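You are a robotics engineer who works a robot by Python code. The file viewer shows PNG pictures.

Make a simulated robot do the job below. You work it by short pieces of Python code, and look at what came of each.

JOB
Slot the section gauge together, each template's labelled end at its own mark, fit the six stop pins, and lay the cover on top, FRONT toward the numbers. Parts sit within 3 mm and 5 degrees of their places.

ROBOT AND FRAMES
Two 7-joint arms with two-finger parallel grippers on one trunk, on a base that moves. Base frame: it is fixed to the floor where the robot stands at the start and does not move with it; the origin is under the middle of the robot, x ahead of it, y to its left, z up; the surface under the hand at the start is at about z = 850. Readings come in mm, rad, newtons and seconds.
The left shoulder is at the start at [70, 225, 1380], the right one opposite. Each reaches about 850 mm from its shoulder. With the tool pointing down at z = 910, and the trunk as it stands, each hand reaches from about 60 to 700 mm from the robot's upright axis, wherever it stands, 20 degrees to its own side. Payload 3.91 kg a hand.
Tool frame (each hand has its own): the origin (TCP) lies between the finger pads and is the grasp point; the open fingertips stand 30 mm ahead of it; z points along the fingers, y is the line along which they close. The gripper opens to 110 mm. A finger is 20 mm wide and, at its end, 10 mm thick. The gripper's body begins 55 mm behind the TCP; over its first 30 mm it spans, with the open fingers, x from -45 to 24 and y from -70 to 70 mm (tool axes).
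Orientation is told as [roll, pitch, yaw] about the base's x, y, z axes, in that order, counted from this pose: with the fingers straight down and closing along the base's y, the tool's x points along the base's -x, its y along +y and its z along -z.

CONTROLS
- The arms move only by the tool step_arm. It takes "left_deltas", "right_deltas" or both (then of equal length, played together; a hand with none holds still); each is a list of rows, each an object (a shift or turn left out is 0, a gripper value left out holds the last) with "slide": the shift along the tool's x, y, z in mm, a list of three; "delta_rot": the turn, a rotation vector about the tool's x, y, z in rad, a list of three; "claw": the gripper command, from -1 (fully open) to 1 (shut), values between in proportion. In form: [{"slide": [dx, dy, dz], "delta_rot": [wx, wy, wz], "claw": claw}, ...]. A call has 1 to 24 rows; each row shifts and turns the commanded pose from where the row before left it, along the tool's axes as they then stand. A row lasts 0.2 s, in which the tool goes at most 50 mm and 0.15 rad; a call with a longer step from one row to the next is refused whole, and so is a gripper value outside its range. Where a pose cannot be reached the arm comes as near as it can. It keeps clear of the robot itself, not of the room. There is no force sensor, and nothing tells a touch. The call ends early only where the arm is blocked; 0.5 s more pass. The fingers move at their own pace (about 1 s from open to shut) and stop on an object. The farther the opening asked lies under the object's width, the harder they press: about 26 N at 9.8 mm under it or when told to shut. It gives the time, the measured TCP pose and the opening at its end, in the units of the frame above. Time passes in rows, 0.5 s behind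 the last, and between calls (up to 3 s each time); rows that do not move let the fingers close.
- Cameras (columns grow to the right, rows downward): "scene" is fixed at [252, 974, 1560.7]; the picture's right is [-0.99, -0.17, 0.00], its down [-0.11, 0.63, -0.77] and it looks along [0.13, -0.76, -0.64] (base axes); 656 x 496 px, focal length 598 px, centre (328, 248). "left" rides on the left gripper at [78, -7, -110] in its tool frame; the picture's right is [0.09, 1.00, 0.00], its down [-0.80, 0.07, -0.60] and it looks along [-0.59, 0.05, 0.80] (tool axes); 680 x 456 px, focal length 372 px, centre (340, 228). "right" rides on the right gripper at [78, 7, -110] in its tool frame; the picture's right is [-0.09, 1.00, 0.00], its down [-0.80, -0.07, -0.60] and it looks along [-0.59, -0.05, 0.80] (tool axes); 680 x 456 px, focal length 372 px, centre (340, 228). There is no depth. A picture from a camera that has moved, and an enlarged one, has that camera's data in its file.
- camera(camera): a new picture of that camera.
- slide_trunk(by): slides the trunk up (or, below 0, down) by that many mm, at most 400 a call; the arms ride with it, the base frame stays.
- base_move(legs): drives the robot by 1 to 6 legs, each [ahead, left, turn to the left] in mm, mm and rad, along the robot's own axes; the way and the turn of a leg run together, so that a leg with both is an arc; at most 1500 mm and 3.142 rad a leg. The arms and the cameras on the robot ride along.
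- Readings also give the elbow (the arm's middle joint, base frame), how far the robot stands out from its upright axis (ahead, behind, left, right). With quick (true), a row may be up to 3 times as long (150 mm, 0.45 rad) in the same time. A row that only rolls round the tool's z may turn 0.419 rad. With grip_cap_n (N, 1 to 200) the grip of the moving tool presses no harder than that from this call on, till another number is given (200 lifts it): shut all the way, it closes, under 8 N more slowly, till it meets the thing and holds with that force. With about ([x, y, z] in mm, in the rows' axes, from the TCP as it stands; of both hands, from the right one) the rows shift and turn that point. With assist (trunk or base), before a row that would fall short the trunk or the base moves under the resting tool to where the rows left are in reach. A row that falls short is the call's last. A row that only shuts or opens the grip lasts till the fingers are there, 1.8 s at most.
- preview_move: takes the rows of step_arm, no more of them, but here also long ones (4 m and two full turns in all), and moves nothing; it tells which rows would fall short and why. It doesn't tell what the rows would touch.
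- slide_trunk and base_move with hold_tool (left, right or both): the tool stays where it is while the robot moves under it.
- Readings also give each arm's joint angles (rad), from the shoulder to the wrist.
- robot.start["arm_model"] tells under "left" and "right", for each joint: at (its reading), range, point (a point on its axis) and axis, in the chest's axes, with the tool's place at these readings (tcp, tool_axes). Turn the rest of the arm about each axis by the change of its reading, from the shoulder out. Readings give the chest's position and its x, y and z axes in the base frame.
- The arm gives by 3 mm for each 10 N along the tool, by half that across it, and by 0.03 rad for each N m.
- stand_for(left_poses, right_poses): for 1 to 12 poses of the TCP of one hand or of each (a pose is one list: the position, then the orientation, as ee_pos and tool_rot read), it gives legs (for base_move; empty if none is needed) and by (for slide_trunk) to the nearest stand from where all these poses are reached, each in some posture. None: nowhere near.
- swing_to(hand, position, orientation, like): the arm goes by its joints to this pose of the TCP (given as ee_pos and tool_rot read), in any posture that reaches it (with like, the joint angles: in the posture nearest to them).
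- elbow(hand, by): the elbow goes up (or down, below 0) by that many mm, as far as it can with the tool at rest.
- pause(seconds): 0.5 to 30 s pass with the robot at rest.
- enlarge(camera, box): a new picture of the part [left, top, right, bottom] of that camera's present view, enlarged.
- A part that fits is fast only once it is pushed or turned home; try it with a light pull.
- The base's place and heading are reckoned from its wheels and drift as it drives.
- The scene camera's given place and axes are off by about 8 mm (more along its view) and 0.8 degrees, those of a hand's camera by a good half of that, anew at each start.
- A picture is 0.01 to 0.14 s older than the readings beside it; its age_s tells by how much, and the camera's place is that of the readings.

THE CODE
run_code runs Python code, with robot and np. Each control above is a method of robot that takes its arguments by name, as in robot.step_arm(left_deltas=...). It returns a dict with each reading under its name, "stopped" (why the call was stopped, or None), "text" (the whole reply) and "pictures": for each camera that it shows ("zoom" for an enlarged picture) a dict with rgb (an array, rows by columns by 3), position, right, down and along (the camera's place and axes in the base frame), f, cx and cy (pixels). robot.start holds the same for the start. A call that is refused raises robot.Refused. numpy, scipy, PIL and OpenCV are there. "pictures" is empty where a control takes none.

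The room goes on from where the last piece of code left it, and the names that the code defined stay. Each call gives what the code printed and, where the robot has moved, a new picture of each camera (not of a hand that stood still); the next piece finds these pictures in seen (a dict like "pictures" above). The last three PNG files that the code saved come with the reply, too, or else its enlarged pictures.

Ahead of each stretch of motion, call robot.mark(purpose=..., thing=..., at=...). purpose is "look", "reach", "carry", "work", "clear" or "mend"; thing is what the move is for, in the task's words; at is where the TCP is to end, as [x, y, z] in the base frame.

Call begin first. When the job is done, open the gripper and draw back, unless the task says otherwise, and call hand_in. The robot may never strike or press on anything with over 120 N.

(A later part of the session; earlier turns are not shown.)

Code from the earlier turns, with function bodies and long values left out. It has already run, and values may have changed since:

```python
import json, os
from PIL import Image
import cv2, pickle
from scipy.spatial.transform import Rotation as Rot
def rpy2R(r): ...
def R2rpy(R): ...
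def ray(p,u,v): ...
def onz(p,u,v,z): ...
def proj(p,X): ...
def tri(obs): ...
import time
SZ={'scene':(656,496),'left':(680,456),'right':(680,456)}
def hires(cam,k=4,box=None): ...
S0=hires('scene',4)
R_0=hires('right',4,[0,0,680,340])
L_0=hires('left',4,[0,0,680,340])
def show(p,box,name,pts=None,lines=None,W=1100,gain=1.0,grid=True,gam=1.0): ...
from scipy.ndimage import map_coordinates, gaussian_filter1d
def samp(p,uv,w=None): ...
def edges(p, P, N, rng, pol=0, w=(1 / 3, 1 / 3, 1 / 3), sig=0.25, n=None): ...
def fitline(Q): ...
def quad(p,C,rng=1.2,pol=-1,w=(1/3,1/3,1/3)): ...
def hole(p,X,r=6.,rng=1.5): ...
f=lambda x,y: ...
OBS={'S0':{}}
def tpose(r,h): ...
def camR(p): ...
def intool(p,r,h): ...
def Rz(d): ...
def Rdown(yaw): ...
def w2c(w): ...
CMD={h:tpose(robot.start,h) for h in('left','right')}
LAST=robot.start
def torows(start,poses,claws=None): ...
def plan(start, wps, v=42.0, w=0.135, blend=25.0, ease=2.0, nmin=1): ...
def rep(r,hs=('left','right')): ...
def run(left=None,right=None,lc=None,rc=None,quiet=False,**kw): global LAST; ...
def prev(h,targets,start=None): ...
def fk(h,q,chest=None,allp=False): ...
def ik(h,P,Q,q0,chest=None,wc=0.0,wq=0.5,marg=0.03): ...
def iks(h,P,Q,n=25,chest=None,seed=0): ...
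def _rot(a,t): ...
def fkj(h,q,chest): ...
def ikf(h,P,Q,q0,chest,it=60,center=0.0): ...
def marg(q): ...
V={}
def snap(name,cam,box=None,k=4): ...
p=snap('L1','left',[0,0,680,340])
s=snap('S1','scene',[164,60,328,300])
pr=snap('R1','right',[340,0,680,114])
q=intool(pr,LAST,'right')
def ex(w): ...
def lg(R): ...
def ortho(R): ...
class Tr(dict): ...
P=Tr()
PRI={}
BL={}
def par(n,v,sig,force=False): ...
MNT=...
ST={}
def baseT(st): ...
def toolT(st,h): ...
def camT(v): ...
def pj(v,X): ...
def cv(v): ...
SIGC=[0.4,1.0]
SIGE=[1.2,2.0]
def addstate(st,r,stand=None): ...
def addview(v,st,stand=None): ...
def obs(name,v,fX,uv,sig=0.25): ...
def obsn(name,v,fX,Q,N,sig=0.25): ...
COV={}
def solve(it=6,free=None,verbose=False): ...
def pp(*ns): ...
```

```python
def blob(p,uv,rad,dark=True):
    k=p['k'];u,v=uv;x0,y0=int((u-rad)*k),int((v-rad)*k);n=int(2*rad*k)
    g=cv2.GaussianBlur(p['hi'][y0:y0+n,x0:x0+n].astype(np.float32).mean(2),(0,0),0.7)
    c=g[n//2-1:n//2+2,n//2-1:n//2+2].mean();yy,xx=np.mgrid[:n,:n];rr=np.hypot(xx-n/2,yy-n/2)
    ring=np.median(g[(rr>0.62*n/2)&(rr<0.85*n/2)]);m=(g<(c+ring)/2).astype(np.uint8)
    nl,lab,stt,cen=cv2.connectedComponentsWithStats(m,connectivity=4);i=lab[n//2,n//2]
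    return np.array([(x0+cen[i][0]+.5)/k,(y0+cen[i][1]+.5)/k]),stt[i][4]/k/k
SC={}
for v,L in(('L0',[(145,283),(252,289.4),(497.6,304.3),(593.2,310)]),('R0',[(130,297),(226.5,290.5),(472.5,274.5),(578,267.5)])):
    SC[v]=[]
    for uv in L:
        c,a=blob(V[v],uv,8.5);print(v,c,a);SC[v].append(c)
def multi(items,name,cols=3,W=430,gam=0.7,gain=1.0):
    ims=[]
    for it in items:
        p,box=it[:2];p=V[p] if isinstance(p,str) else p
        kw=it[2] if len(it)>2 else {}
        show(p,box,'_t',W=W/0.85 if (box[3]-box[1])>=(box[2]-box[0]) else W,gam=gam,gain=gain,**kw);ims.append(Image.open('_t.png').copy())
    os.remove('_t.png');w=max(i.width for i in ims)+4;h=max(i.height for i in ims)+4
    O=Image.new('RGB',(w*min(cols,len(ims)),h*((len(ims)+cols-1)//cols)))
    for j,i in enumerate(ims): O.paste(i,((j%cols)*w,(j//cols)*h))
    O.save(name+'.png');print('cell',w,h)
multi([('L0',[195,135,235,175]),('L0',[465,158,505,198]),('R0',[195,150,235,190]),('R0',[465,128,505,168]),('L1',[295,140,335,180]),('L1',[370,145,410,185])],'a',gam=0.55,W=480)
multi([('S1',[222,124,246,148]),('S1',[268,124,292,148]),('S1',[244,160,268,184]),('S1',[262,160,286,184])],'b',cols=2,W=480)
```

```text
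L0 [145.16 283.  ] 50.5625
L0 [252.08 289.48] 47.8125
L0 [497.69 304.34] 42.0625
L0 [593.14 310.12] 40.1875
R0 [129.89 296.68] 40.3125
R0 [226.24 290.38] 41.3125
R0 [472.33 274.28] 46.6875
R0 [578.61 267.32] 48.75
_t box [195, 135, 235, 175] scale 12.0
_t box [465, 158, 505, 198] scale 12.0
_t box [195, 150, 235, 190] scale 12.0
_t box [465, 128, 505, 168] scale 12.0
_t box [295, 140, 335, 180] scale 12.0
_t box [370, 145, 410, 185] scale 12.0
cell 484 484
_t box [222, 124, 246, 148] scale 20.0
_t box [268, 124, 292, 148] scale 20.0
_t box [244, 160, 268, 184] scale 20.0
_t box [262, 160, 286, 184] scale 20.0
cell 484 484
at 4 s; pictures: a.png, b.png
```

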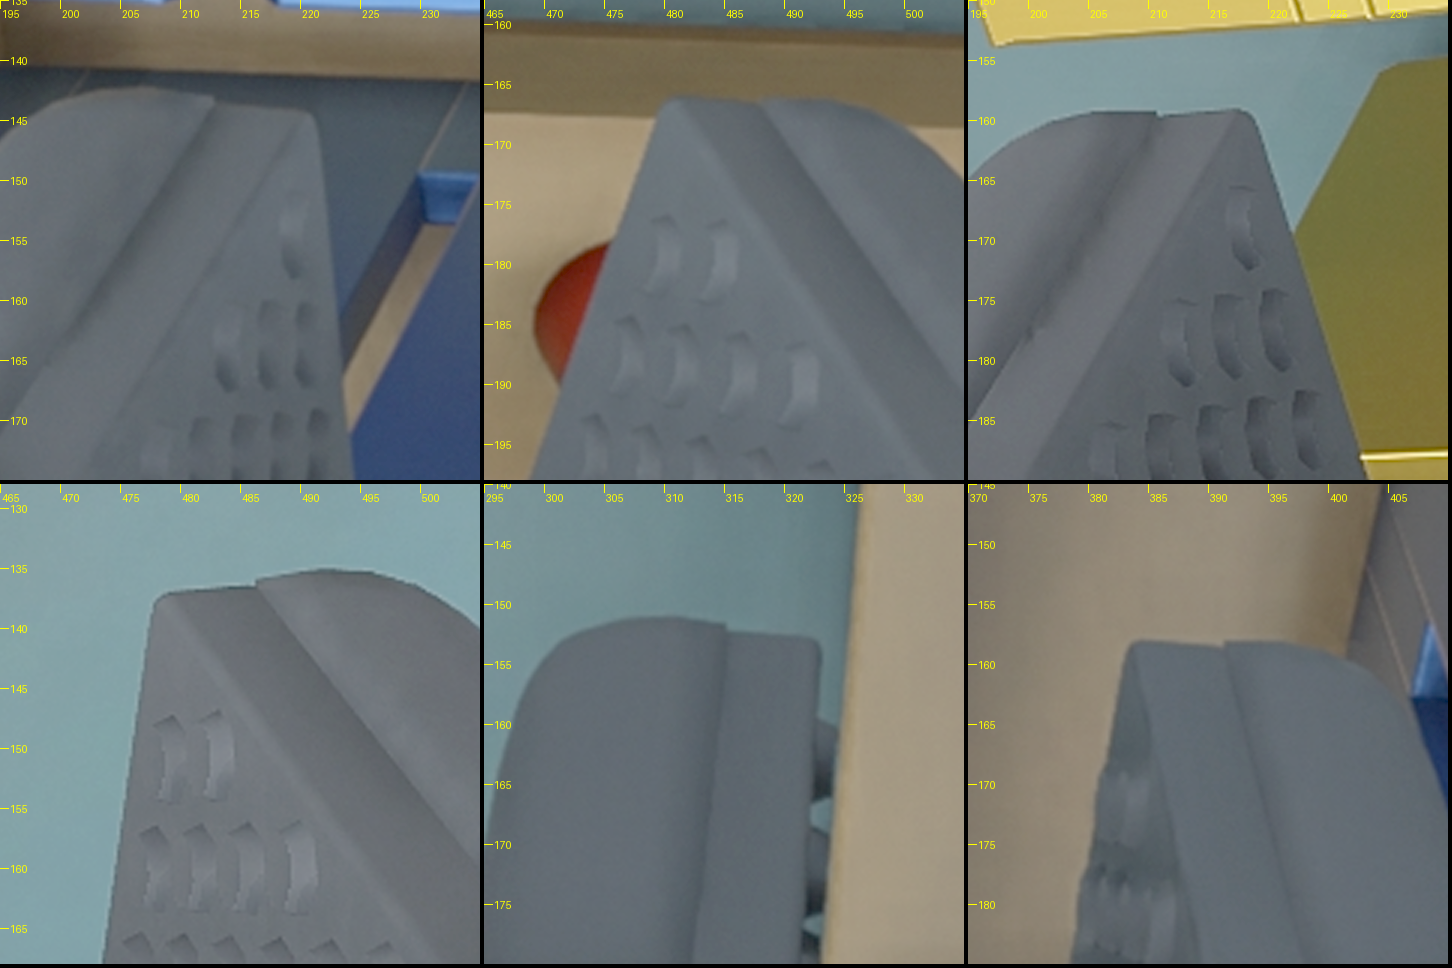

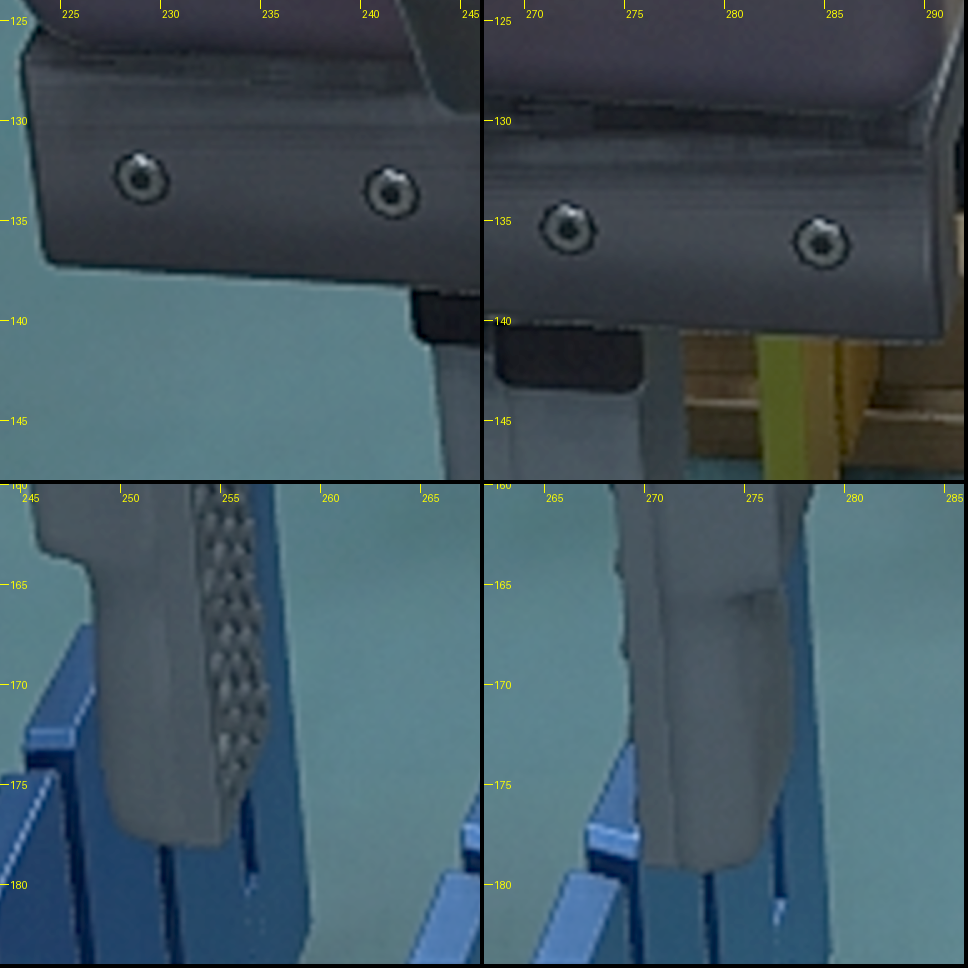

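```python
par('scr',[24,-62,25,45],[3,5,8,8]);par('tipc',[10,30,0.6,3.0,-10],[1.0,0.5,1,1,1.0]);par('seam',[10],[3])
def tw(st,h,X):
    t,R=toolT(st,h);return np.atleast_2d(X)@R.T+t
def screws():
    x,z,a,b=P['scr'];return np.array([[x,-b,z],[x,-a,z],[x,a,z],[x,b,z]])
def wid(st,h):
    return (ST[st][h+'_width']+P['w_'+st+h][0])/2
def tips(st,h,kind):
    x,z,o,th,xf=P['tipc'];y=wid(st,h)+o
    if kind=='in': return np.array([[x,-y,z],[x,y,z]])
    if kind=='seam': return np.array([[x,-y-th,z],[x,y+th,z]])
    if kind=='far': return np.array([[xf,-y,z],[xf,y,z]])
for st,h in(('s0','left'),('s0','right'),('s1','left')): par('w_'+st+h,[0],0.3)
obs('scr','L0',lambda:tw('s0','left',screws()),SC['L0'],0.15);obs('scr','R0',lambda:tw('s0','right',screws()),SC['R0'],0.15)
obs('scr','S1',lambda:tw('s1','left',screws())[::-1],[(229.05,132.95),(241.55,133.65),(272.2,135.45),(284.85,136.15)],0.1)
obs('tin','S1',lambda:tw('s1','left',tips('s1','left','in')),[(269.8,179.0),(255.05,178.25)],0.25)
for v,st,h,a,b in(('L0','s0','left',[(212.75,143.6),(488.0,166.5)],[(221.3,144.25),(479.9,166.0)]),('R0','s0','right',[(210.75,159.7),(486.3,136.6)],[(218.6,159.1),(477.75,137.1)]),('L1','s1','left',[(315.15,152.25),(391.35,158.5)],[(323.2,152.75),(383.3,158.0)])):
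    obs('tse',v,lambda st=st,h=h:tw(st,h,tips(st,h,'seam')),a,0.2);obs('tin',v,lambda st=st,h=h:tw(st,h,tips(st,h,'in')),b,0.3)
obs('tfar','R0',lambda:tw('s0','right',tips('s0','right','far')),[(230.3,197.1),(472.2,177.6)],0.4)
def seamobs(v,st,h,uv):
    uv=np.array(uv,float)
    def f():
        A=tips(st,h,'seam');B=A.copy();B[:,0]=P['seam'][0];B[:,2]=-20
        a=pj(v,tw(st,h,A));b=pj(v,tw(st,h,B));d=(b-a)/np.linalg.norm(b-a,axis=1)[:,None]
        return (d[:,0]*(uv-a)[:,1]-d[:,1]*(uv-a)[:,0])/0.4
    BL['seam@'+v]=(f,True)
seamobs('L1','s1','left',[(304.06,263.2),(420.9,271.5)]);seamobs('R0','s0','right',[(169.4,227.6),(550,215.9)])
# plate: local x across (toward D), y along (toward the letters)
par('plate',[300.2,101,872,47.6],[20,20,10,50]);par('hol',[102,85.9,166.2],5)
par('ms',[137.2,104.8,68.5,36.2,-0.2,-34.6,-69,-101.2,-133.7],5);par('mt',[-72.3,-22.2,22.1,64.3],5);par('mo',[-123.6,184.5,0.3],[5,5,0.2])
def pw(X):
    x,y,z,a=P['plate'];return np.atleast_2d(X)@ex([0,0,a*1e-3]).T+[x,y,z]
def lm(n):
    a,b,c=P['hol'] if n[0]=='h' else (0,0,0)
    if n[0]=='h': return {'hFR':[-a,-b,0],'hFL':[-a,b,0],'hBR':[a,-b,0],'hBL':[a,b,0],'hR':[0,-c,0],'hL':[0,c,0]}[n]
    o=P['mo']
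    return [o[0],P['ms'][int(n[1])-1],o[2]] if n[1].isdigit() else [P['mt']['ABCD'.index(n[1])],o[1],o[2]]
def plateobs(v,d,sig=0.1):
    ns=list(d);obs('plate',v,lambda:pw([lm(n) for n in ns]),[d[n] for n in ns],sig)
plateobs('S0',OBS['S0'],0.07)
for v,uv in(('L1',(200.5,196.5)),('R0',(604,66)),('R1',(604,66))):
    c,X,r,e=hole(V[v],onz(V[v],*uv,872),5.2);print(v,c,X,r,e);plateobs(v,{'hBR':c},0.15)
# blue templates: local x across the sheet, y along (label at +y), z up from the lower edge
par('bsh',[310,5,5.8,20,1.5],[10,1,1,5,1])   # length, thickness, slot width, slot floor, chamfer
for n,x,h in(('A',522,75),('D',560,80),('B',598,95),('C',636,95)):
    par('top'+n,[h,0,-20,0,0],[20,10,20,3,3]);par('rk'+n,[x,118,858,0,0,50],[20,20,10,20,3,50])
def poseof(n):
    v=P[n];return v[:3].copy(),ex([0,0,v[5]*1e-3])@ex([v[3]*1e-3,0,0]if False else [v[4]*1e-3,v[3]*1e-3,0])
def btop(n,s): return np.polyval(P['top'+n][::-1],np.asarray(s)/150.)
def bcor(n,e,side,top):
    L,t=P['bsh'][:2];s=e*L/2;return [side*t/2,s,btop(n,s) if top else 0]
def ow(T,X): return np.atleast_2d(np.array(X,float))@T[1].T+T[0]
g=lambda x,y:(160+x/7.6207,145+y/7.6207)
SB={'A':[(1,1,1,623,938),(1,-1,1,645,941),(1,1,0,637,1068),(1,-1,0,659,1070),(-1,1,1,879,124),(-1,-1,1,899,126),(-1,-1,0,910,295)],
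'D':[(1,1,1,429,895),(1,-1,1,451,897),(1,1,0,453,1053),(1,-1,0,474,1055),(-1,1,1,722,88),(-1,-1,1,742,89),(-1,-1,0,759,283)],
'B':[(1,1,1,239,874),(1,-1,1,261,876),(1,1,0,269,1037),(1,-1,0,291,1039),(-1,1,1,566,74),(-1,-1,1,586,76),(-1,-1,0,609,273)],
'C':[(1,1,1,50,855),(1,-1,1,72,857),(1,1,0,88,1022),(-1,1,1,411,58),(-1,-1,1,431,60)]}
g2=lambda x,y:(60+x/2.75,60+y/2.75)
LBb={'A':[(-1,-1,0,141,106),(-1,-1,1,64,157),(-1,1,1,66,173),(1,-1,0,977,138),(1,-1,1,993,173),(1,1,1,993,190)],
'D':[(-1,-1,0,175,214),(-1,-1,1,95,285),(-1,1,1,97,297),(1,-1,0,961,241),(1,-1,1,978,293),(1,1,1,978,307)],
'B':[(-1,-1,1,135,389),(-1,1,1,137,402),(1,-1,0,944,333),(1,-1,1,961,392),(1,1,1,961,405)],
'C':[(1,-1,0,932,416),(1,-1,1,946,483),(1,1,1,946,492)]}
for v,D,gg,sg in(('S0',SB,g,0.3),('L0',LBb,g2,0.7)):
    for n,L in D.items():
        obs('cor'+n,v,lambda n=n,L=L:ow(poseof('rk'+n),[bcor(n,*l[:3]) for l in L]),[gg(*l[3:]) for l in L],sg)
solve(12,verbose=True)
pp('cs','m_left','m_right','g_left','g_right','scr','tipc','seam','plate','hol','ms','mt','mo','bsh',*['rk'+n for n in 'ADBC'],*['top'+n for n in 'ADBC'],'d_s0left','d_s1left','d_s0right')
```

```text
L1 [200.45 196.65] [422.43  27.9  872.  ] 5.039768926003972 0.023061904447101433
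R0 [603.75  65.82] [409.23  19.38 872.  ] 5.035185629459017 0.028686378145591274
R1 [604.13  65.53] [408.8   18.64 872.  ] 5.023311720850667 0.02477619250171781
   cam_s0left 6 rms 0.23 med 0.16
   cam_s0right 6 rms 0.38 med 0.43
   cam_s1left 6 rms 0.36 med 0.23
   cam_s1right 6 rms 0.37 med 0.29
   scr@L0 8 rms 0.04 med 0.02
   scr@R0 8 rms 0.11 med 0.08
   scr@S1 8 rms 0.14 med 0.07
   tin@S1 4 rms 0.57 med 0.42
   tse@L0 4 rms 0.29 med 0.28
   tin@L0 4 rms 0.50 med 0.26
   tse@R0 4 rms 0.36 med 0.21
   tin@R0 4 rms 0.26 med 0.16
   tse@L1 4 rms 0.25 med 0.16
   tin@L1 4 rms 0.41 med 0.42
   tfar@R0 4 rms 0.42 med 0.42
   seam@L1 2 rms 1.96 med 1.51
   seam@R0 2 rms 1.04 med 1.03
   plate@S0 38 rms 0.17 med 0.06
   plate@L1 2 rms 0.10 med 0.10
   plate@R0 2 rms 0.07 med 0.06
   plate@R1 2 rms 0.10 med 0.10
   corA@S0 14 rms 0.32 med 0.21
   corD@S0 14 rms 0.27 med 0.18
   corB@S0 14 rms 0.29 med 0.21
   corC@S0 10 rms 0.21 med 0.19
   corA@L0 12 rms 0.66 med 0.53
   corD@L0 12 rms 0.59 med 0.62
   corB@L0 10 rms 0.60 med 0.32
   corC@L0 6 rms 0.43 med 0.33
cs [ 7.33 -3.57 -1.02  2.86  0.77  3.44] +- [2.01 2.64 2.28 1.52 0.72 1.87]
m_left [ 0.73 -6.12 -5.85 -6.36 -3.48 -5.52] +- [0.72 0.09 0.68 0.5  2.07 0.6 ]
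m_right [-0.34 -3.67 -7.85 -1.29 -6.18  2.24] +- [0.73 0.06 0.68 0.42 2.14 0.51]
g_left [-0.05  0.19 -0.03  0.27  0.05 -0.25] +- [0.34 0.34 0.36 1.   1.02 1.06]
g_right [ 0.46 -0.18 -0.12 -0.62 -0.06 -0.29] +- [0.35 0.36 0.36 1.05 1.03 1.05]
scr [ 23.32 -63.64  25.22  45.96] +- [0.65 0.61 0.09 0.16]
tipc [ 9.64 30.2   0.63  3.49 -9.81] +- [0.53 0.49 0.16 0.06 0.54]
seam [9.74] +- [0.58]
plate [309.84 102.09 870.33  51.04] +- [0.78 0.64 0.85 1.92]
hol [101.74  85.32 165.12] +- [0.28 0.27 0.5 ]
ms [ 136.5   104.33   68.26   36.12   -0.05  -34.18  -68.3  -100.33 -132.57] +- [0.49 0.43 0.38 0.35 0.35 0.37 0.42 0.48 0.56]
mt [-72.15 -22.09  22.08  64.18] +- [0.23 0.15 0.15 0.23]
mo [-123.27  183.6     0.3 ] +- [0.34 0.56 0.2 ]
bsh [310.11   5.11   5.8   20.     1.5 ] +- [1.28 0.19 1.   5.   1.  ]
rkA [530.4  113.42 856.37  -3.34   0.64  52.41] +- [0.55 0.89 1.37 7.53 2.24 2.03]
rkD [572.34 115.61 856.57  -4.1   -0.54  52.01] +- [0.62 0.89 1.38 6.85 2.24 2.13]
rkB [614.59 117.65 856.44  -2.99   0.07  52.68] +- [0.74 0.91 1.39 7.54 2.29 2.32]
rkC [656.67 119.91 856.64  -0.45   0.15  52.95] +- [ 0.98  0.96  1.52 10.87  2.95  2.8 ]
topA [ 71.61  -6.6  -23.62  -0.63  -0.09] +- [14.69  3.08 13.77  2.86  2.98]
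topD [ 78.04  -6.48 -22.1   -0.62  -0.05] +- [14.69  3.08 13.77  2.86  2.98]
topB [ 86.73  -6.29 -28.83  -0.6   -0.21] +- [14.69  3.08 13.77  2.86  2.98]
topC [ 87.46  -6.62 -28.06  -0.64  -0.19] +- [14.7   3.1  13.78  2.86  2.98]
d_s0left [-0.81 -0.67 -0.15 -1.59 -0.21 -1.19] +- [0.41 0.49 0.48 1.16 1.1  1.19]
d_s1left [ 0.86  0.02  0.27  0.99 -0.03  1.09] +- [0.43 0.46 0.47 1.14 1.03 1.18]
d_s0right [-1.28 -0.95  1.13  0.89 -2.35 -0.18] +- [0.41 0.45 0.49 1.12 1.11 1.17]
at 4 s; pictures: none, as the robot has not moved
```

```python
def outline(n):
    if n in 'ABCD':
        L,t,ws,hb,ch=P['bsh'];S_=P['ms']+P['bso'][0];cz=P['bso'][1]
        c=P['top'+n][::-1];T=lambda s:np.polyval(c,s/150.)
        pts=[(-L/2,0),(L/2,0),(L/2,T(L/2))]
        for s in S_:
            a,b=s+ws/2,s-ws/2
            pts+=[(a+ch,T(a+ch)),(a,T(a)-cz),(a,hb),(b,hb),(b,T(b)-cz),(b-ch,T(b-ch))]
        pts.append((-L/2,T(-L/2)));return np.array(pts),t
    else:
        L,t,ws,hb,ch=P['ysh'];S_=np.sort(-P['mt']+P['yso'][0]);cz=P['yso'][1]
        c=P['top'+n][::-1];T=lambda s:np.polyval(c,s/100.)
        pts=[(-L/2,0)]
        for s in S_:
            a,b=s-ws/2,s+ws/2
            pts+=[(a-ch,0),(a,cz),(a,hb),(b,hb),(b,cz),(b+ch,0)]
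        pts+=[(L/2,0),(L/2,T(L/2))]
        for s in S_[::-1]: pts+=[(s+ws/2,T(s+ws/2)),(s-ws/2,T(s-ws/2))]
        pts.append((-L/2,T(-L/2)));return np.array(pts),t
par('bso',[0,1.5],[1,1])
def verts(n):
    o,t=outline(n);k=len(o)
    return np.concatenate([np.c_[np.full(k,-t/2),o],np.c_[np.full(k,t/2),o]])
def elist(k): return [(i,(i+1)%k) for i in range(k)]+[(k+i,k+(i+1)%k) for i in range(k)]+[(i,k+i) for i in range(k)]
def inpoly(o,Q):
    x,y=Q[:,0:1],Q[:,1:2];a=o;b=np.roll(o,-1,0)
    with np.errstate(all='ignore'):
        c=((a[:,1]>y)!=(b[:,1]>y))&(x<(b[:,0]-a[:,0])*(y-a[:,1])/(b[:,1]-a[:,1])+a[:,0])
    return c.sum(1)%2==1
def boxhit(o,X,lo,hi):
    d=X-o
    with np.errstate(all='ignore'):
        a=(np.array(lo)-o)/d;b=(np.array(hi)-o)/d
    t0=np.minimum(a,b).max(1);t1=np.maximum(a,b).min(1);return (t0<t1)&(t1>0)&(t0<0.999)
def occluded(v,X,scene,boxes=()):
    o,_=camT(v);occ=np.zeros(len(X),bool);st=V[v]['st']
    for n,fT in scene.items():
        t,R=fT();ol,th=outline(n);ol_=ol;oo=(o-t)@R;XX=(X-t)@R;d=XX-oo;dl=np.linalg.norm(d,axis=1)
        with np.errstate(all='ignore'):
            ta=(-th/2+.15-oo[0])/d[:,0];tb=(th/2-.15-oo[0])/d[:,0]
        t0=np.maximum(np.minimum(ta,tb),np.maximum(0,1-330/dl));t1=np.minimum(np.maximum(ta,tb),1-0.6/dl)
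        i=np.where((t0<t1)&~occ)[0]
        for fr in np.linspace(0,1,14):
            if len(i): occ[i]|=inpoly(ol,(oo+d[i]*(t0[i]+fr*(t1[i]-t0[i]))[:,None])[:,1:])
    for h in MNT:
        t,R=toolT(st,h);oo=(o-t)@R;XX=(X-t)@R;w=ST[st][h+'_width']/2
        B=[([-46,-72,-135],[25.5,72,-54.5]),([-11,w-.3,-55],[11,w+12,31]),([-11,-w-12,-55],[11,-w+.3,31]),([-13,w,-55],[13,w+20,14]),([-13,-w-20,-55],[13,-w,14])]
        if V[v]['cam']!=h: B+=[([-55,-55,-330],[55,55,-130]),([30,-28,-150],[105,28,-90])]
        for lo,hi in B: occ|=boxhit(oo,XX,lo,hi)
    for fT,lo,hi in boxes:
        t,R=fT();occ|=boxhit((o-t)@R,(X-t)@R,lo,hi)
    return occ
def tedges(v,n,scene,rng=1.2,boxes=(),gmin=7.,step=4.,sig=0.3,mask=None,tag=''):
    p=V[v];fT=scene[n];W_=verts(n);k=len(W_)//2;I=[];J=[];F=[]
    for i,j in elist(k):
        l=np.linalg.norm(W_[i]-W_[j])
        if l<3.5: continue
        m=max(2,int(l/step))
        for fr in (np.arange(m)+.5)/m*0.7+0.15 if l<12 else (np.arange(m)+.5)/m*(1-3/l)+1.5/l: I.append(i);J.append(j);F.append(fr)
    I,J,F=np.array(I),np.array(J),np.array(F)[:,None]
    Wd=ow(fT(),W_);X=Wd[I]*(1-F)+Wd[J]*F;D=Wd[J]-Wd[I];D/=np.linalg.norm(D,axis=1)[:,None]
    c,R=camT(v);uv=pj(v,X);Wp,Hp=SZ[p['cam']]
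    ok=((X-c)@R[:,2]>20)&(uv[:,0]>3)&(uv[:,0]<Wp-3)&(uv[:,1]>3)&(uv[:,1]<Hp-3)
    ok[ok]=~occluded(v,X[ok],scene,boxes)
    if mask is not None: ok&=mask(X,uv)
    T=pj(v,X+D)-uv;tl=np.linalg.norm(T,axis=1);N=np.c_[T[:,1],-T[:,0]]/tl[:,None]
    ok&=tl>0.12*p['f']/np.linalg.norm(X-c,axis=1)
    name='e'+n+tag
    if ok.sum()<3: BL.pop(name+'@'+v,None);return np.zeros((0,2))
    I,J,F,uv,N=I[ok],J[ok],F[ok],uv[ok],N[ok]
    Q,g,t=edges(p,uv,N,rng,0,None,sig=0.2 if p['cam']=='scene' else 0.35)
    ok=(g>gmin)&(np.abs(t)<rng*0.95);I,J,F,Q,N=I[ok],J[ok],F[ok],Q[ok],N[ok]
    def fX():
        W=verts(n);return ow(fT(),W[I]*(1-F)+W[J]*F)
    if len(Q)<3: BL.pop(name+'@'+v,None);return Q
    obsn(name,v,fX,Q,N,sig);return Q
def wire(v,scene,names=None):
    out=[]
    for n in names or scene:
        W=ow(scene[n](),verts(n));c,R=camT(v);X=[]
        for i,j in elist(len(W)//2): X.append(W[i]+np.linspace(0,1,7)[:,None]*(W[j]-W[i]))
        X=np.array(X);fl=X.reshape(-1,3);vis=(~occluded(v,fl,scene)&((fl-c)@R[:,2]>20)).reshape(-1,7);uv=pj(v,fl).reshape(-1,7,2)
        for a,b in zip(uv,vis):
            out+=[a[i:i+2] for i in range(6) if b[i] and b[i+1]]
    return out
SC0={n:(lambda n=n:poseof('rk'+n)) for n in 'ADBC'}
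for n,h in zip('ADBC',(71,77,88,89)): pass
multi([('L1',[300,0,680,300],dict(lines=wire('L1',SC0))),('S0',[160,145,290,290],dict(lines=wire('S0',SC0)))],'a',cols=2,W=800)
show(V['L0'],[60,60,460,280],'b',lines=wire('L0',SC0),W=1400,gam=0.7)
```

```text
_t box [300, 0, 680, 300] scale 2.1053
_t box [160, 145, 290, 290] scale 5.5172
cell 804 804
b box [60, 60, 460, 280] scale 3.5
at 4 s; pictures: a.png, b.png
```

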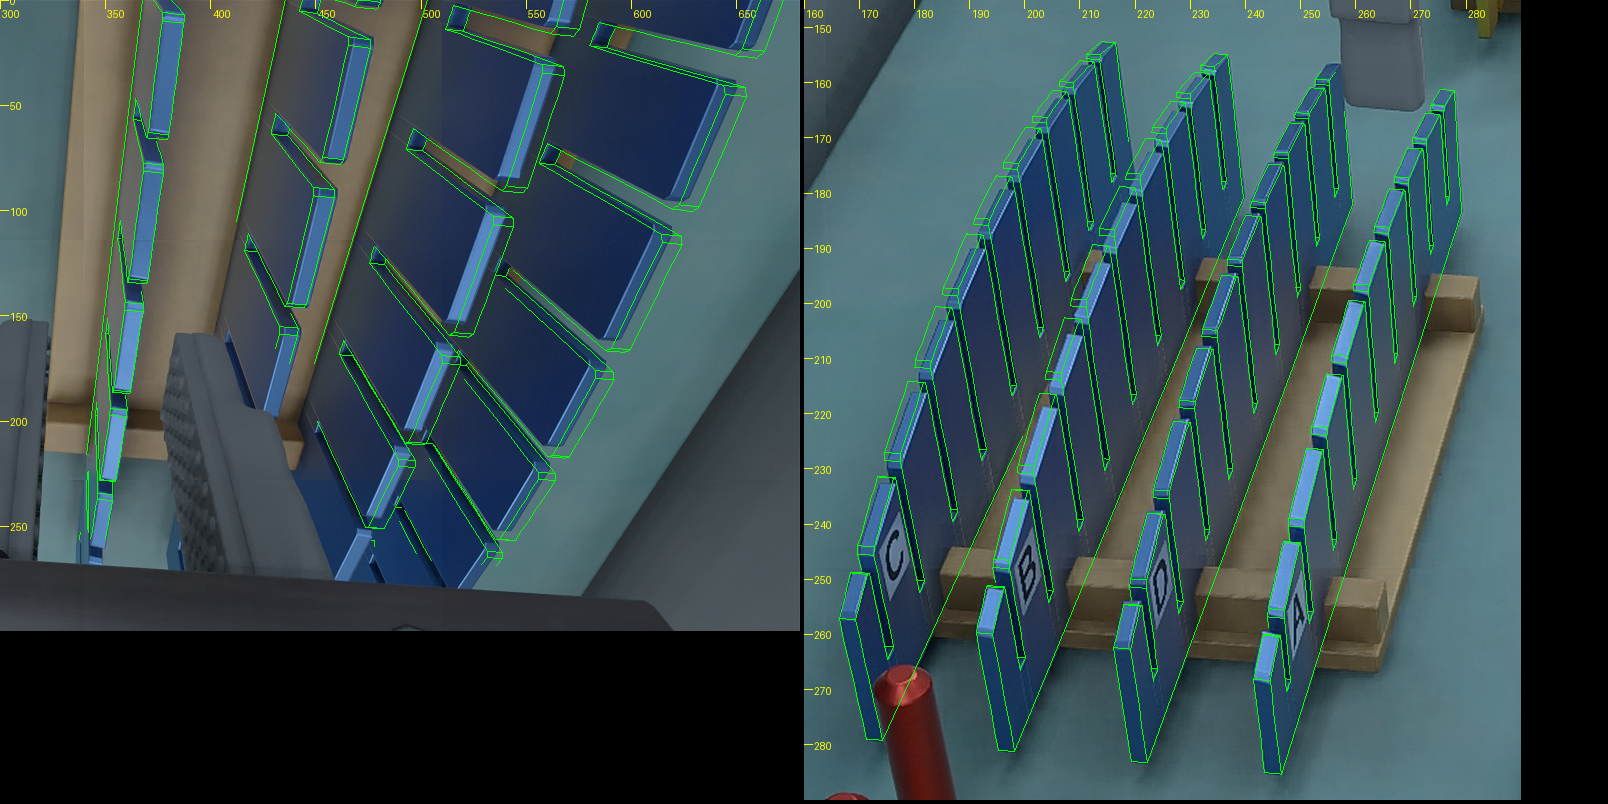

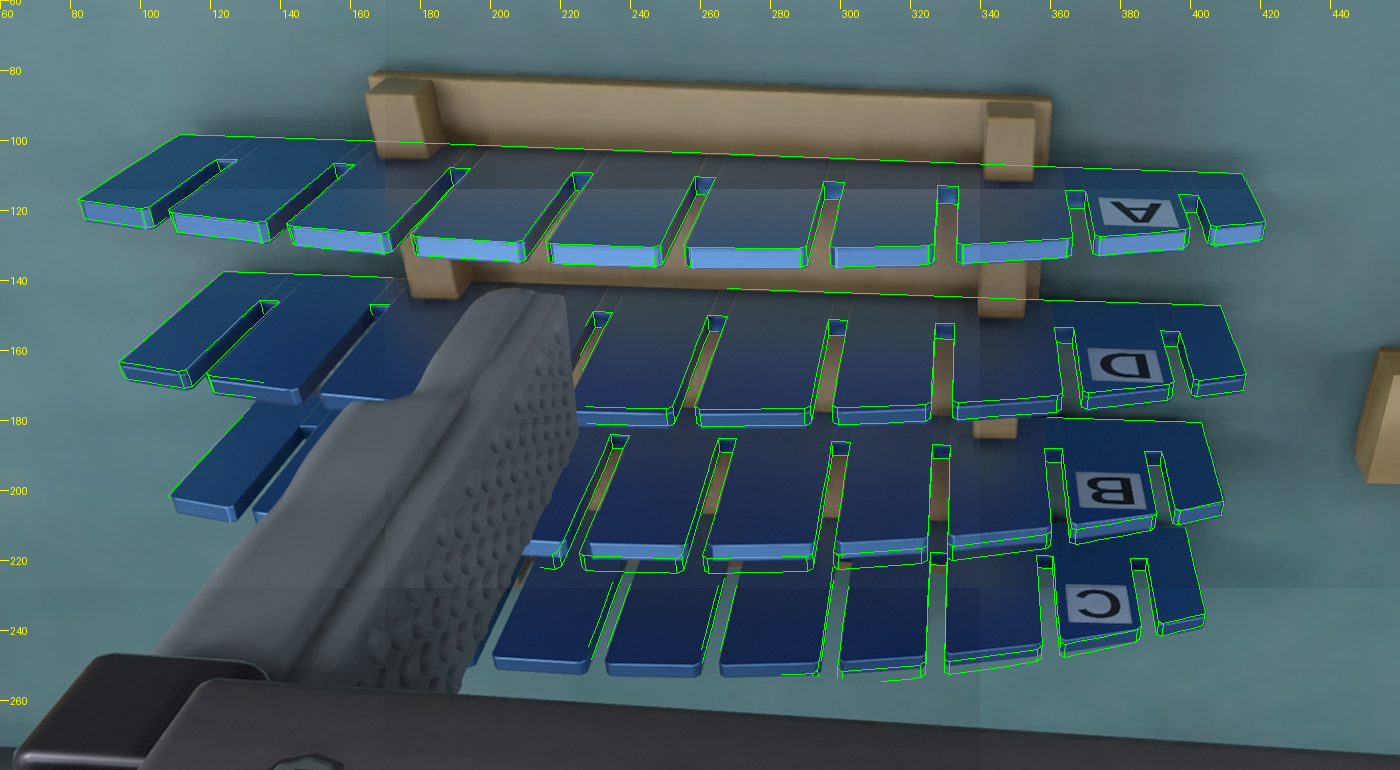

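```python
for n in 'BC':
    P['top'+n][0]-=5.3;P['top'+n][2]+=5
P['bsh'][3]=21.5
def rackT(n): return lambda: poseof('rk'+n)
rb=[(rackT('A'),[-22,s*80-9,-8],[150,s*80+9,15]) for s in(-1,1)]
t0=time.time()
for rng in(1.5,1.0,0.8):
    for v in('S0','L0','L1'):
        for n in 'ADBC': tedges(v,n,SC0,rng*(0.6 if v[0]=='S' else 1.2),rb,sig=0.25 if v[0]=='S' else 0.5)
    solve(4)
print(time.time()-t0)
for n in BL:
    if n[0]=='e': r=BL[n][0]();print(n,len(r),'%.2f'%np.median(np.abs(r)),end='; ')
pp('cs','m_left','m_right','plate','hol','ms','mt','bsh','bso',*['rk'+n for n in 'ADBC'],*['top'+n for n in 'ADBC'],'d_s0left','d_s1left','d_s0right')
multi([('L1',[300,0,680,300],dict(lines=wire('L1',SC0))),('S0',[160,145,290,290],dict(lines=wire('S0',SC0)))],'a',cols=2,W=800)
print(toolT('s1','left')[0],CMD['left'][0],np.degrees(R2rpy(toolT('s1','left')[1])))
```

```text
10.914682149887085
eA@S0 442 0.15; eD@S0 499 0.15; eB@S0 503 0.16; eC@S0 495 0.18; eA@L0 545 0.15; eD@L0 459 0.19; eB@L0 390 0.25; eC@L0 322 0.19; eA@L1 259 0.35; eD@L1 179 0.15; eB@L1 295 0.19; eC@L1 330 0.22; cs [ 6.58 -3.88 -1.18  3.16  0.54  4.51] +- [1.19 1.81 1.42 0.64 0.6  1.19]
m_left [ 0.62 -6.11 -5.67 -6.41 -3.49 -5.57] +- [0.45 0.09 0.63 0.48 1.13 0.6 ]
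m_right [-0.45 -3.68 -7.67 -1.35 -6.26  2.21] +- [0.46 0.06 0.63 0.42 1.27 0.51]
plate [310.14 102.4  870.23  52.01] +- [0.51 0.42 0.81 1.23]
hol [101.67  85.31 165.  ] +- [0.21 0.2  0.36]
ms [ 136.32  104.33   68.29   36.21    0.11  -33.96  -68.1  -100.13 -132.27] +- [0.38 0.34 0.3  0.27 0.27 0.28 0.31 0.35 0.39]
mt [-72.12 -22.08  22.07  64.16] +- [0.2  0.14 0.14 0.19]
bsh [310.29   4.94   5.62  19.73   1.49] +- [0.63 0.02 0.02 0.1  0.03]
bso [-0.31  1.5 ] +- [0.28 0.06]
rkA [530.45 114.1  856.34  -2.87  -0.5   52.46] +- [0.4  0.4  0.83 1.   1.02 1.19]
rkD [572.33 116.32 856.65  -1.13  -1.31  52.3 ] +- [0.43 0.41 0.82 1.1  0.92 1.21]
rkB [614.35 118.59 856.71  -1.33  -0.43  52.18] +- [0.47 0.43 0.83 1.23 0.91 1.22]
rkC [656.44 120.83 856.6   -1.98   0.14  52.16] +- [0.53 0.46 0.83 1.37 0.95 1.22]
topA [ 71.15  -6.66 -22.13  -0.25  -0.74] +- [0.23 0.24 0.54 0.28 0.53]
topD [ 79.12  -6.8  -22.03  -0.09  -0.69] +- [0.24 0.25 0.53 0.3  0.54]
topB [ 79.79  -6.9  -22.22  -0.04  -0.37] +- [0.24 0.22 0.49 0.26 0.5 ]
topC [ 82.27  -6.98 -22.66  -0.14  -0.29] +- [0.23 0.2  0.44 0.23 0.45]
d_s0left [-1.02 -0.41  0.12 -0.96 -0.17 -0.26] +- [0.38 0.37 0.45 0.82 1.04 1.04]
d_s1left [ 1.   -0.06 -0.23  1.27  0.4   0.16] +- [0.36 0.43 0.41 1.08 0.75 1.04]
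d_s0right [-1.21 -0.77  1.25  1.35 -2.53 -0.19] +- [0.4  0.44 0.48 1.09 1.1  1.17]
_t box [300, 0, 680, 300] scale 2.1053
_t box [160, 145, 290, 290] scale 5.5172
cell 804 804
[ 519.6   118.84 1011.47] [ 522.  118. 1010.] [  0.04  -0.04 -86.68]
at 4 s; pictures: a.png
```

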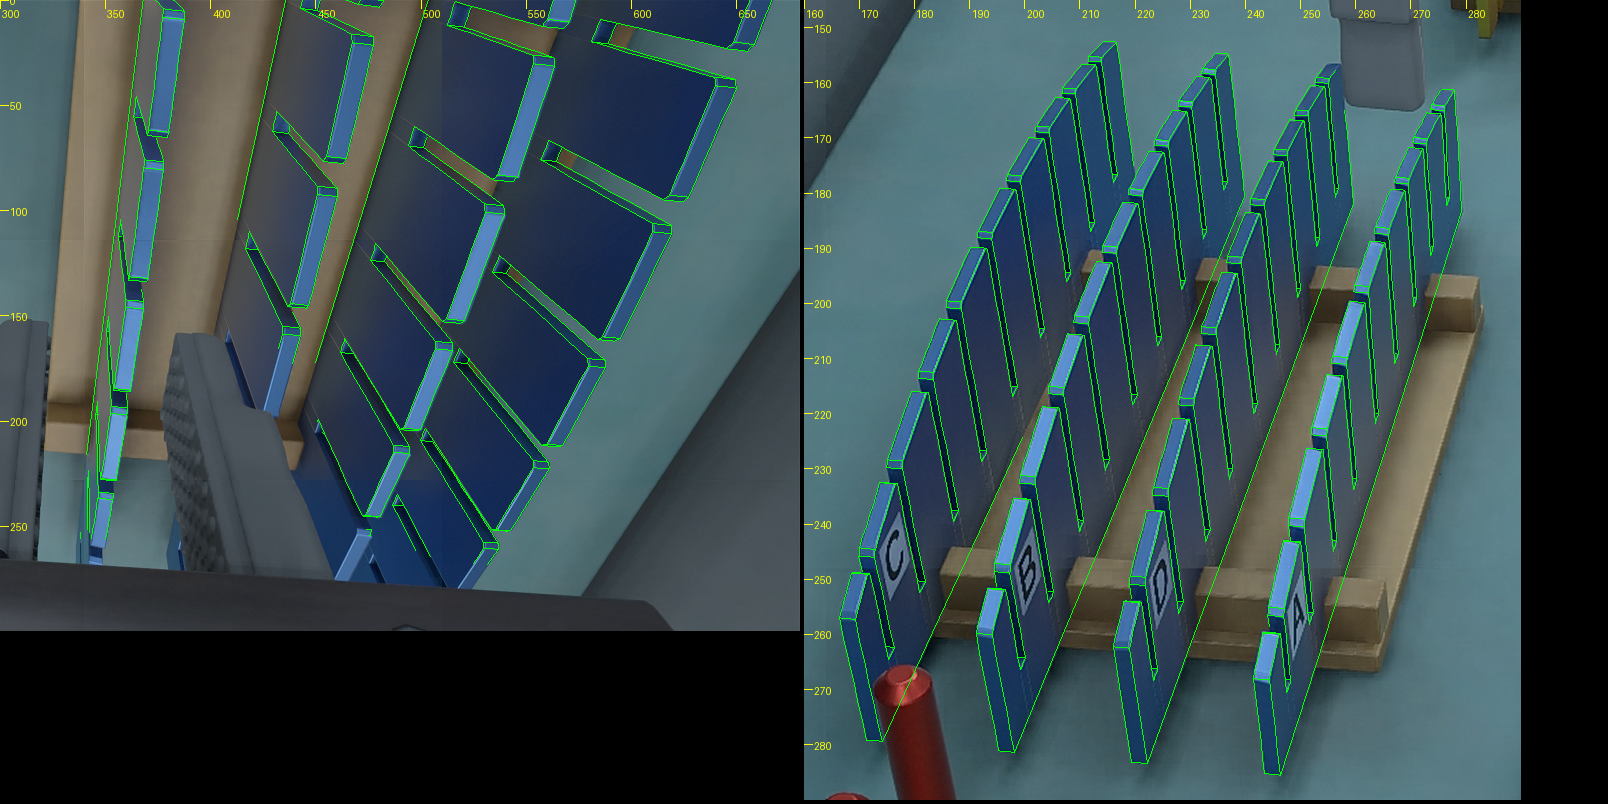

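```python
OFF={}
def setoff(st,h):
    t,R=toolT(st,h);OFF[h]=(t-CMD[h][0],R@CMD[h][1].T);print('off',h,OFF[h][0],(lg(OFF[h][1])*1e3).round(1))
def C_(h,t,R,*v): return (np.array(t,float)-OFF[h][0],OFF[h][1].T@R)+tuple(v)
setoff('s1','left')
GD=5.
def bgrasp(n):
    t,R=poseof('rk'+n);yaw=np.degrees(P['rk'+n][5]*1e-3)
    return t+R@[0,0,btop(n,0.)-GD],Rdown(yaw-90)
t,R=bgrasp('A');print(t)
robot.mark(purpose='reach',thing='template A',at=[float(x) for x in t])
ps=plan(CMD['left'],[C_('left',t+[0,0,45],R),C_('left',t,R,25)],blend=15)
r=run(left=ps)
NS=[2]
def look(h=None,sbox=None,hbox=(170,0,510,340),stand=None,other=None):
    i=NS[0];NS[0]+=1;st='s%d'%i;vs=[]
    if h:
        v=h[0].upper()+str(i);snap(v,h,list(hbox));addview(v,st,stand);vs.append(v)
    if other:
        v=other[0][0].upper()+str(i);snap(v,other[0],list(other[1]));addview(v,st,stand);vs.append(v)
    if sbox is not None:
        v='S%d'%i;snap(v,'scene',list(sbox));addview(v,st,stand);vs.append(v)
    solve(2,free=['d_'+st+'*'])
    return st,vs
def fit(vs,scene,names,free,rngs=(2.0,1.0,0.7),boxes=(),**kw):
    for rng in rngs:
        for v in vs:
            for n in names: tedges(v,n,scene,rng*(0.6 if v[0]=='S' else 1.3),boxes,sig=0.25 if v[0]=='S' else 0.5,**kw)
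        solve(4,free=free)
    for k in BL:
        if k[0]=='e' and k.split('@')[-1] in vs: r=BL[k][0]();print(k,len(r),'%.2f'%np.median(np.abs(r)),end='; ')
    print()
st,vs=look('left',None,(170,0,680,228))
fit(vs,SC0,'ADBC',['d_'+st+'left'],boxes=rb)
pp('d_'+st+'left');print(toolT(st,'left')[0]-t,lg(toolT(st,'left')[1]@R.T)*1e3)
show(V[vs[0]],[170,0,680,300],'a',lines=wire(vs[0],SC0),gam=0.7)
```

```text
off left [-2.4   0.84  1.47] [-0.7 -0.7  5.6]
[530.26 114.12 922.49]
left pos [531.8 111.6 921.9] err [-0.86 -1.68  0.88] roterr(mrad) [0.2 1.3 4.9] w 24.6 q [1.506, 0.251, -2.196, 1.223, -0.941, 0.141, 1.091]
t 5.5 stopped None base [0.1, 0.9, 0.001] chest [6.3, -1.4, 1382.3]
eA@L2 48 0.88; eD@L2 35 1.05; eB@L2 66 0.55; eC@L2 9 0.24; 
d_s2left [ 2.48  1.15 -0.26 -1.94  0.55 -2.07] +- [0.03 0.03 0.09 0.63 0.68 0.42]
[ 4.02 -1.38 -0.85] [-1.04  2.6  -2.74]
a box [170, 0, 680, 300] scale 2.1569
at 5 s; pictures: scene, left, a.png
```

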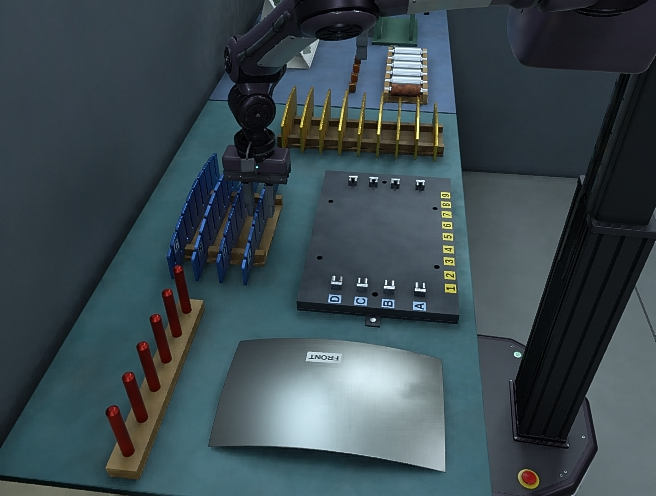

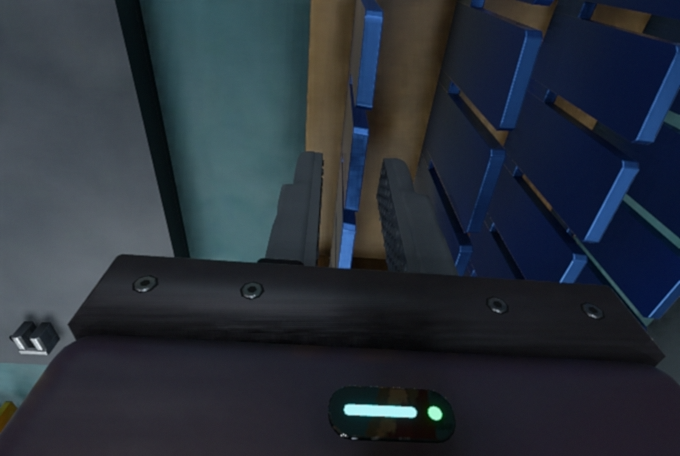

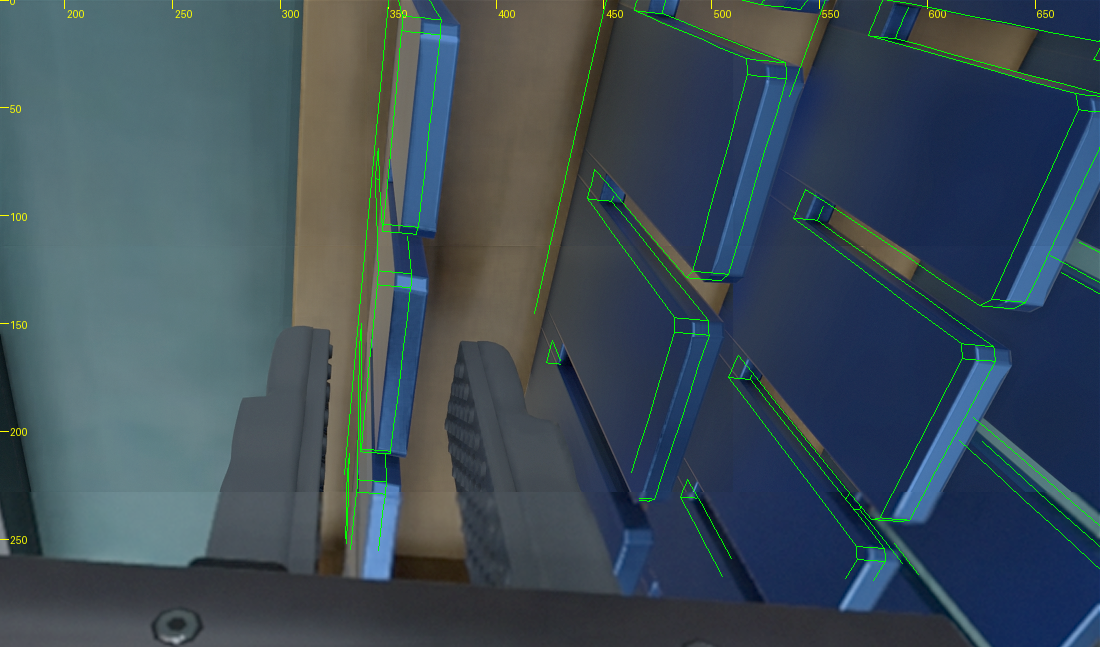

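```python
SIGC[:]=[1.0,1.5]
def esamples(v,n,scene,boxes=(),step=5.):
    p=V[v];W_=verts(n);k=len(W_)//2;I=[];J=[];F=[]
    for i,j in elist(k):
        l=np.linalg.norm(W_[i]-W_[j])
        if l<3.5: continue
        m=max(2,int(l/step))
        for fr in (np.arange(m)+.5)/m*0.8+0.1: I.append(i);J.append(j);F.append(fr)
    I,J,F=np.array(I),np.array(J),np.array(F)[:,None]
    Wd=ow(scene[n](),W_);X=Wd[I]*(1-F)+Wd[J]*F;D=Wd[J]-Wd[I];D/=np.linalg.norm(D,axis=1)[:,None]
    c,R=camT(v);uv=pj(v,X);Wp,Hp=SZ[p['cam']]
    ok=((X-c)@R[:,2]>20)&(uv[:,0]>3)&(uv[:,0]<Wp-3)&(uv[:,1]>3)&(uv[:,1]<Hp-3)
    ok[ok]=~occluded(v,X[ok],scene,boxes)
    T=pj(v,X+D)-uv;tl=np.linalg.norm(T,axis=1);N=np.c_[T[:,1],-T[:,0]]/tl[:,None]
    ok&=tl>0.12*p['f']/np.linalg.norm(X-c,axis=1)
    return I[ok],J[ok],F[ok],uv[ok],N[ok]
def coarse(vs,scene,names,pn,dims=(0,1,2),span=(4,4,3),stp=0.4,boxes=()):
    G=[];JJ=[];ts=np.arange(-22,22.01,0.25)
    for v in vs:
        for n in names:
            I,J,F,uv,N=esamples(v,n,scene,boxes)
            if len(I)==0: continue
            def f():
                W=verts(n);return (pj(v,ow(scene[n](),W[I]*(1-F)+W[J]*F))*N).sum(1)
            f0=f();col=[]
            for d in dims:
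                P[pn][d]+=0.5;col.append((f()-f0)/0.5);P[pn][d]-=0.5
            s=0.3 if v[0]=='S' else 0.8
            g=np.linalg.norm(gaussian_filter1d(samp(V[v],uv[:,None]+ts[None,:,None]*N[:,None]),s/0.25,axis=1,order=1),axis=2)*s/0.25
            G.append(g/(g+6));JJ.append(np.array(col).T)
    G=np.concatenate(G);JJ=np.concatenate(JJ)
    grid=np.stack(np.meshgrid(*[np.arange(-s,s+1e-6,stp) for s in span],indexing='ij'),-1).reshape(-1,len(dims))
    sc=np.concatenate([G[np.arange(len(G))[:,None],np.clip(np.round((JJ@gr.T+22)*4).astype(int),0,len(ts)-1)].mean(0) for gr in np.array_split(grid,max(1,len(grid)//2000))])
    b=grid[sc.argmax()];P[pn][list(dims)]+=b;print('coarse',pn,b,'score %.2f mean %.2f'%(sc.max(),sc.mean()))
def drop(vs):
    for k in [k for k in BL if k[0]=='e' and k.split('@')[-1] in vs]: del BL[k]
drop(vs);solve(2,free=['d_'+st+'*']);pp('d_'+st+'left')
coarse(vs,SC0,'ADBC','d_'+st+'left',boxes=rb)
fit(vs,SC0,'ADBC',['d_'+st+'left'],boxes=rb)
pp('d_'+st+'left');print(toolT(st,'left')[0]-t,lg(toolT(st,'left')[1]@R.T)*1e3,BL['cam_'+st+'left'][0]())
show(V[vs[0]],[170,0,680,300],'a',lines=wire(vs[0],SC0),gam=0.7)
print(V[vs[0]]['position'],V[vs[0]]['age_s'],robot.camera(camera='left')['taken'])
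```

```text
d_s2left [ 1.77  0.99  0.02 -0.32  0.2  -1.55] +- [0.77 0.77 0.77 1.19 1.2  1.2 ]
coarse d_s2left [-1.6  0.4 -0.2] score 0.62 mean 0.30
eA@L2 153 0.38; eD@L2 117 0.24; eB@L2 185 0.37; eC@L2 50 0.35; 
d_s2left [ 0.02  1.32 -0.12 -0.15 -1.29 -2.81] +- [0.02 0.02 0.05 0.56 0.43 0.23]
[ 1.56 -1.2  -0.71] [ 0.75  0.76 -3.47] [-3.04 -0.37 -0.16  0.12 -0.87 -0.42]
a box [170, 0, 680, 300] scale 2.1569
[ 524.2  190.7 1032.1] 0.03
at 5 s; pictures: a.png
```

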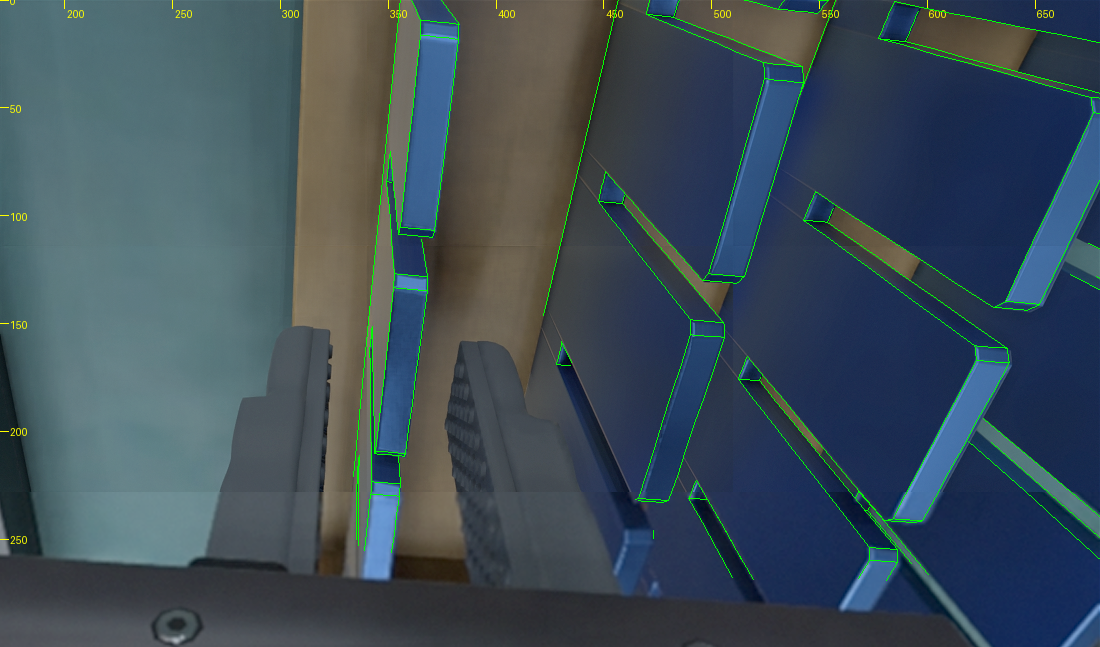

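```python
SIGC[:]=[1.5,1.5]
def boxlines(v,lo,hi,T):
    c=np.array([[x,y,z] for x in(lo[0],hi[0]) for y in(lo[1],hi[1]) for z in(lo[2],hi[2])]);uv=pj(v,T(c))
    return [uv[[i,j]] for i in range(8) for j in range(i+1,8) if bin(i^j).count('1')==1]
def forks(v,g=5.6,t=5,H=14,y0=143.3,y1=155.3):
    L=[]
    for x in P['mt']:
        for s in(-1,1):
            for e in(-1,1): L+=boxlines(v,[x+e*g/2,s*y0,0],[x+e*(g/2+t),s*y1,H],pw)
            L+=boxlines(v,[x-g/2-t,s*y1,0],[x+g/2+t,s*(y1+t),H],pw)
    return L
multi([('R0',[515,10,565,60]),('R0',[515,10,565,60],dict(lines=forks('R0'))),('L1',[40,225,90,275],dict(lines=forks('L1'))),('S0',[405,275,435,305],dict(lines=forks('S0'))),('S0',[405,170,435,200],dict(lines=forks('S0'))),('S0',[322,270,352,300],dict(lines=forks('S0')))],'a',W=500)
```

```text
_t box [515, 10, 565, 60] scale 10.0
_t box [515, 10, 565, 60] scale 10.0
_t box [40, 225, 90, 275] scale 10.0
_t box [405, 275, 435, 305] scale 16.6667
_t box [405, 170, 435, 200] scale 16.6667
_t box [322, 270, 352, 300] scale 16.6667
cell 504 504
at 5 s; pictures: a.png
```

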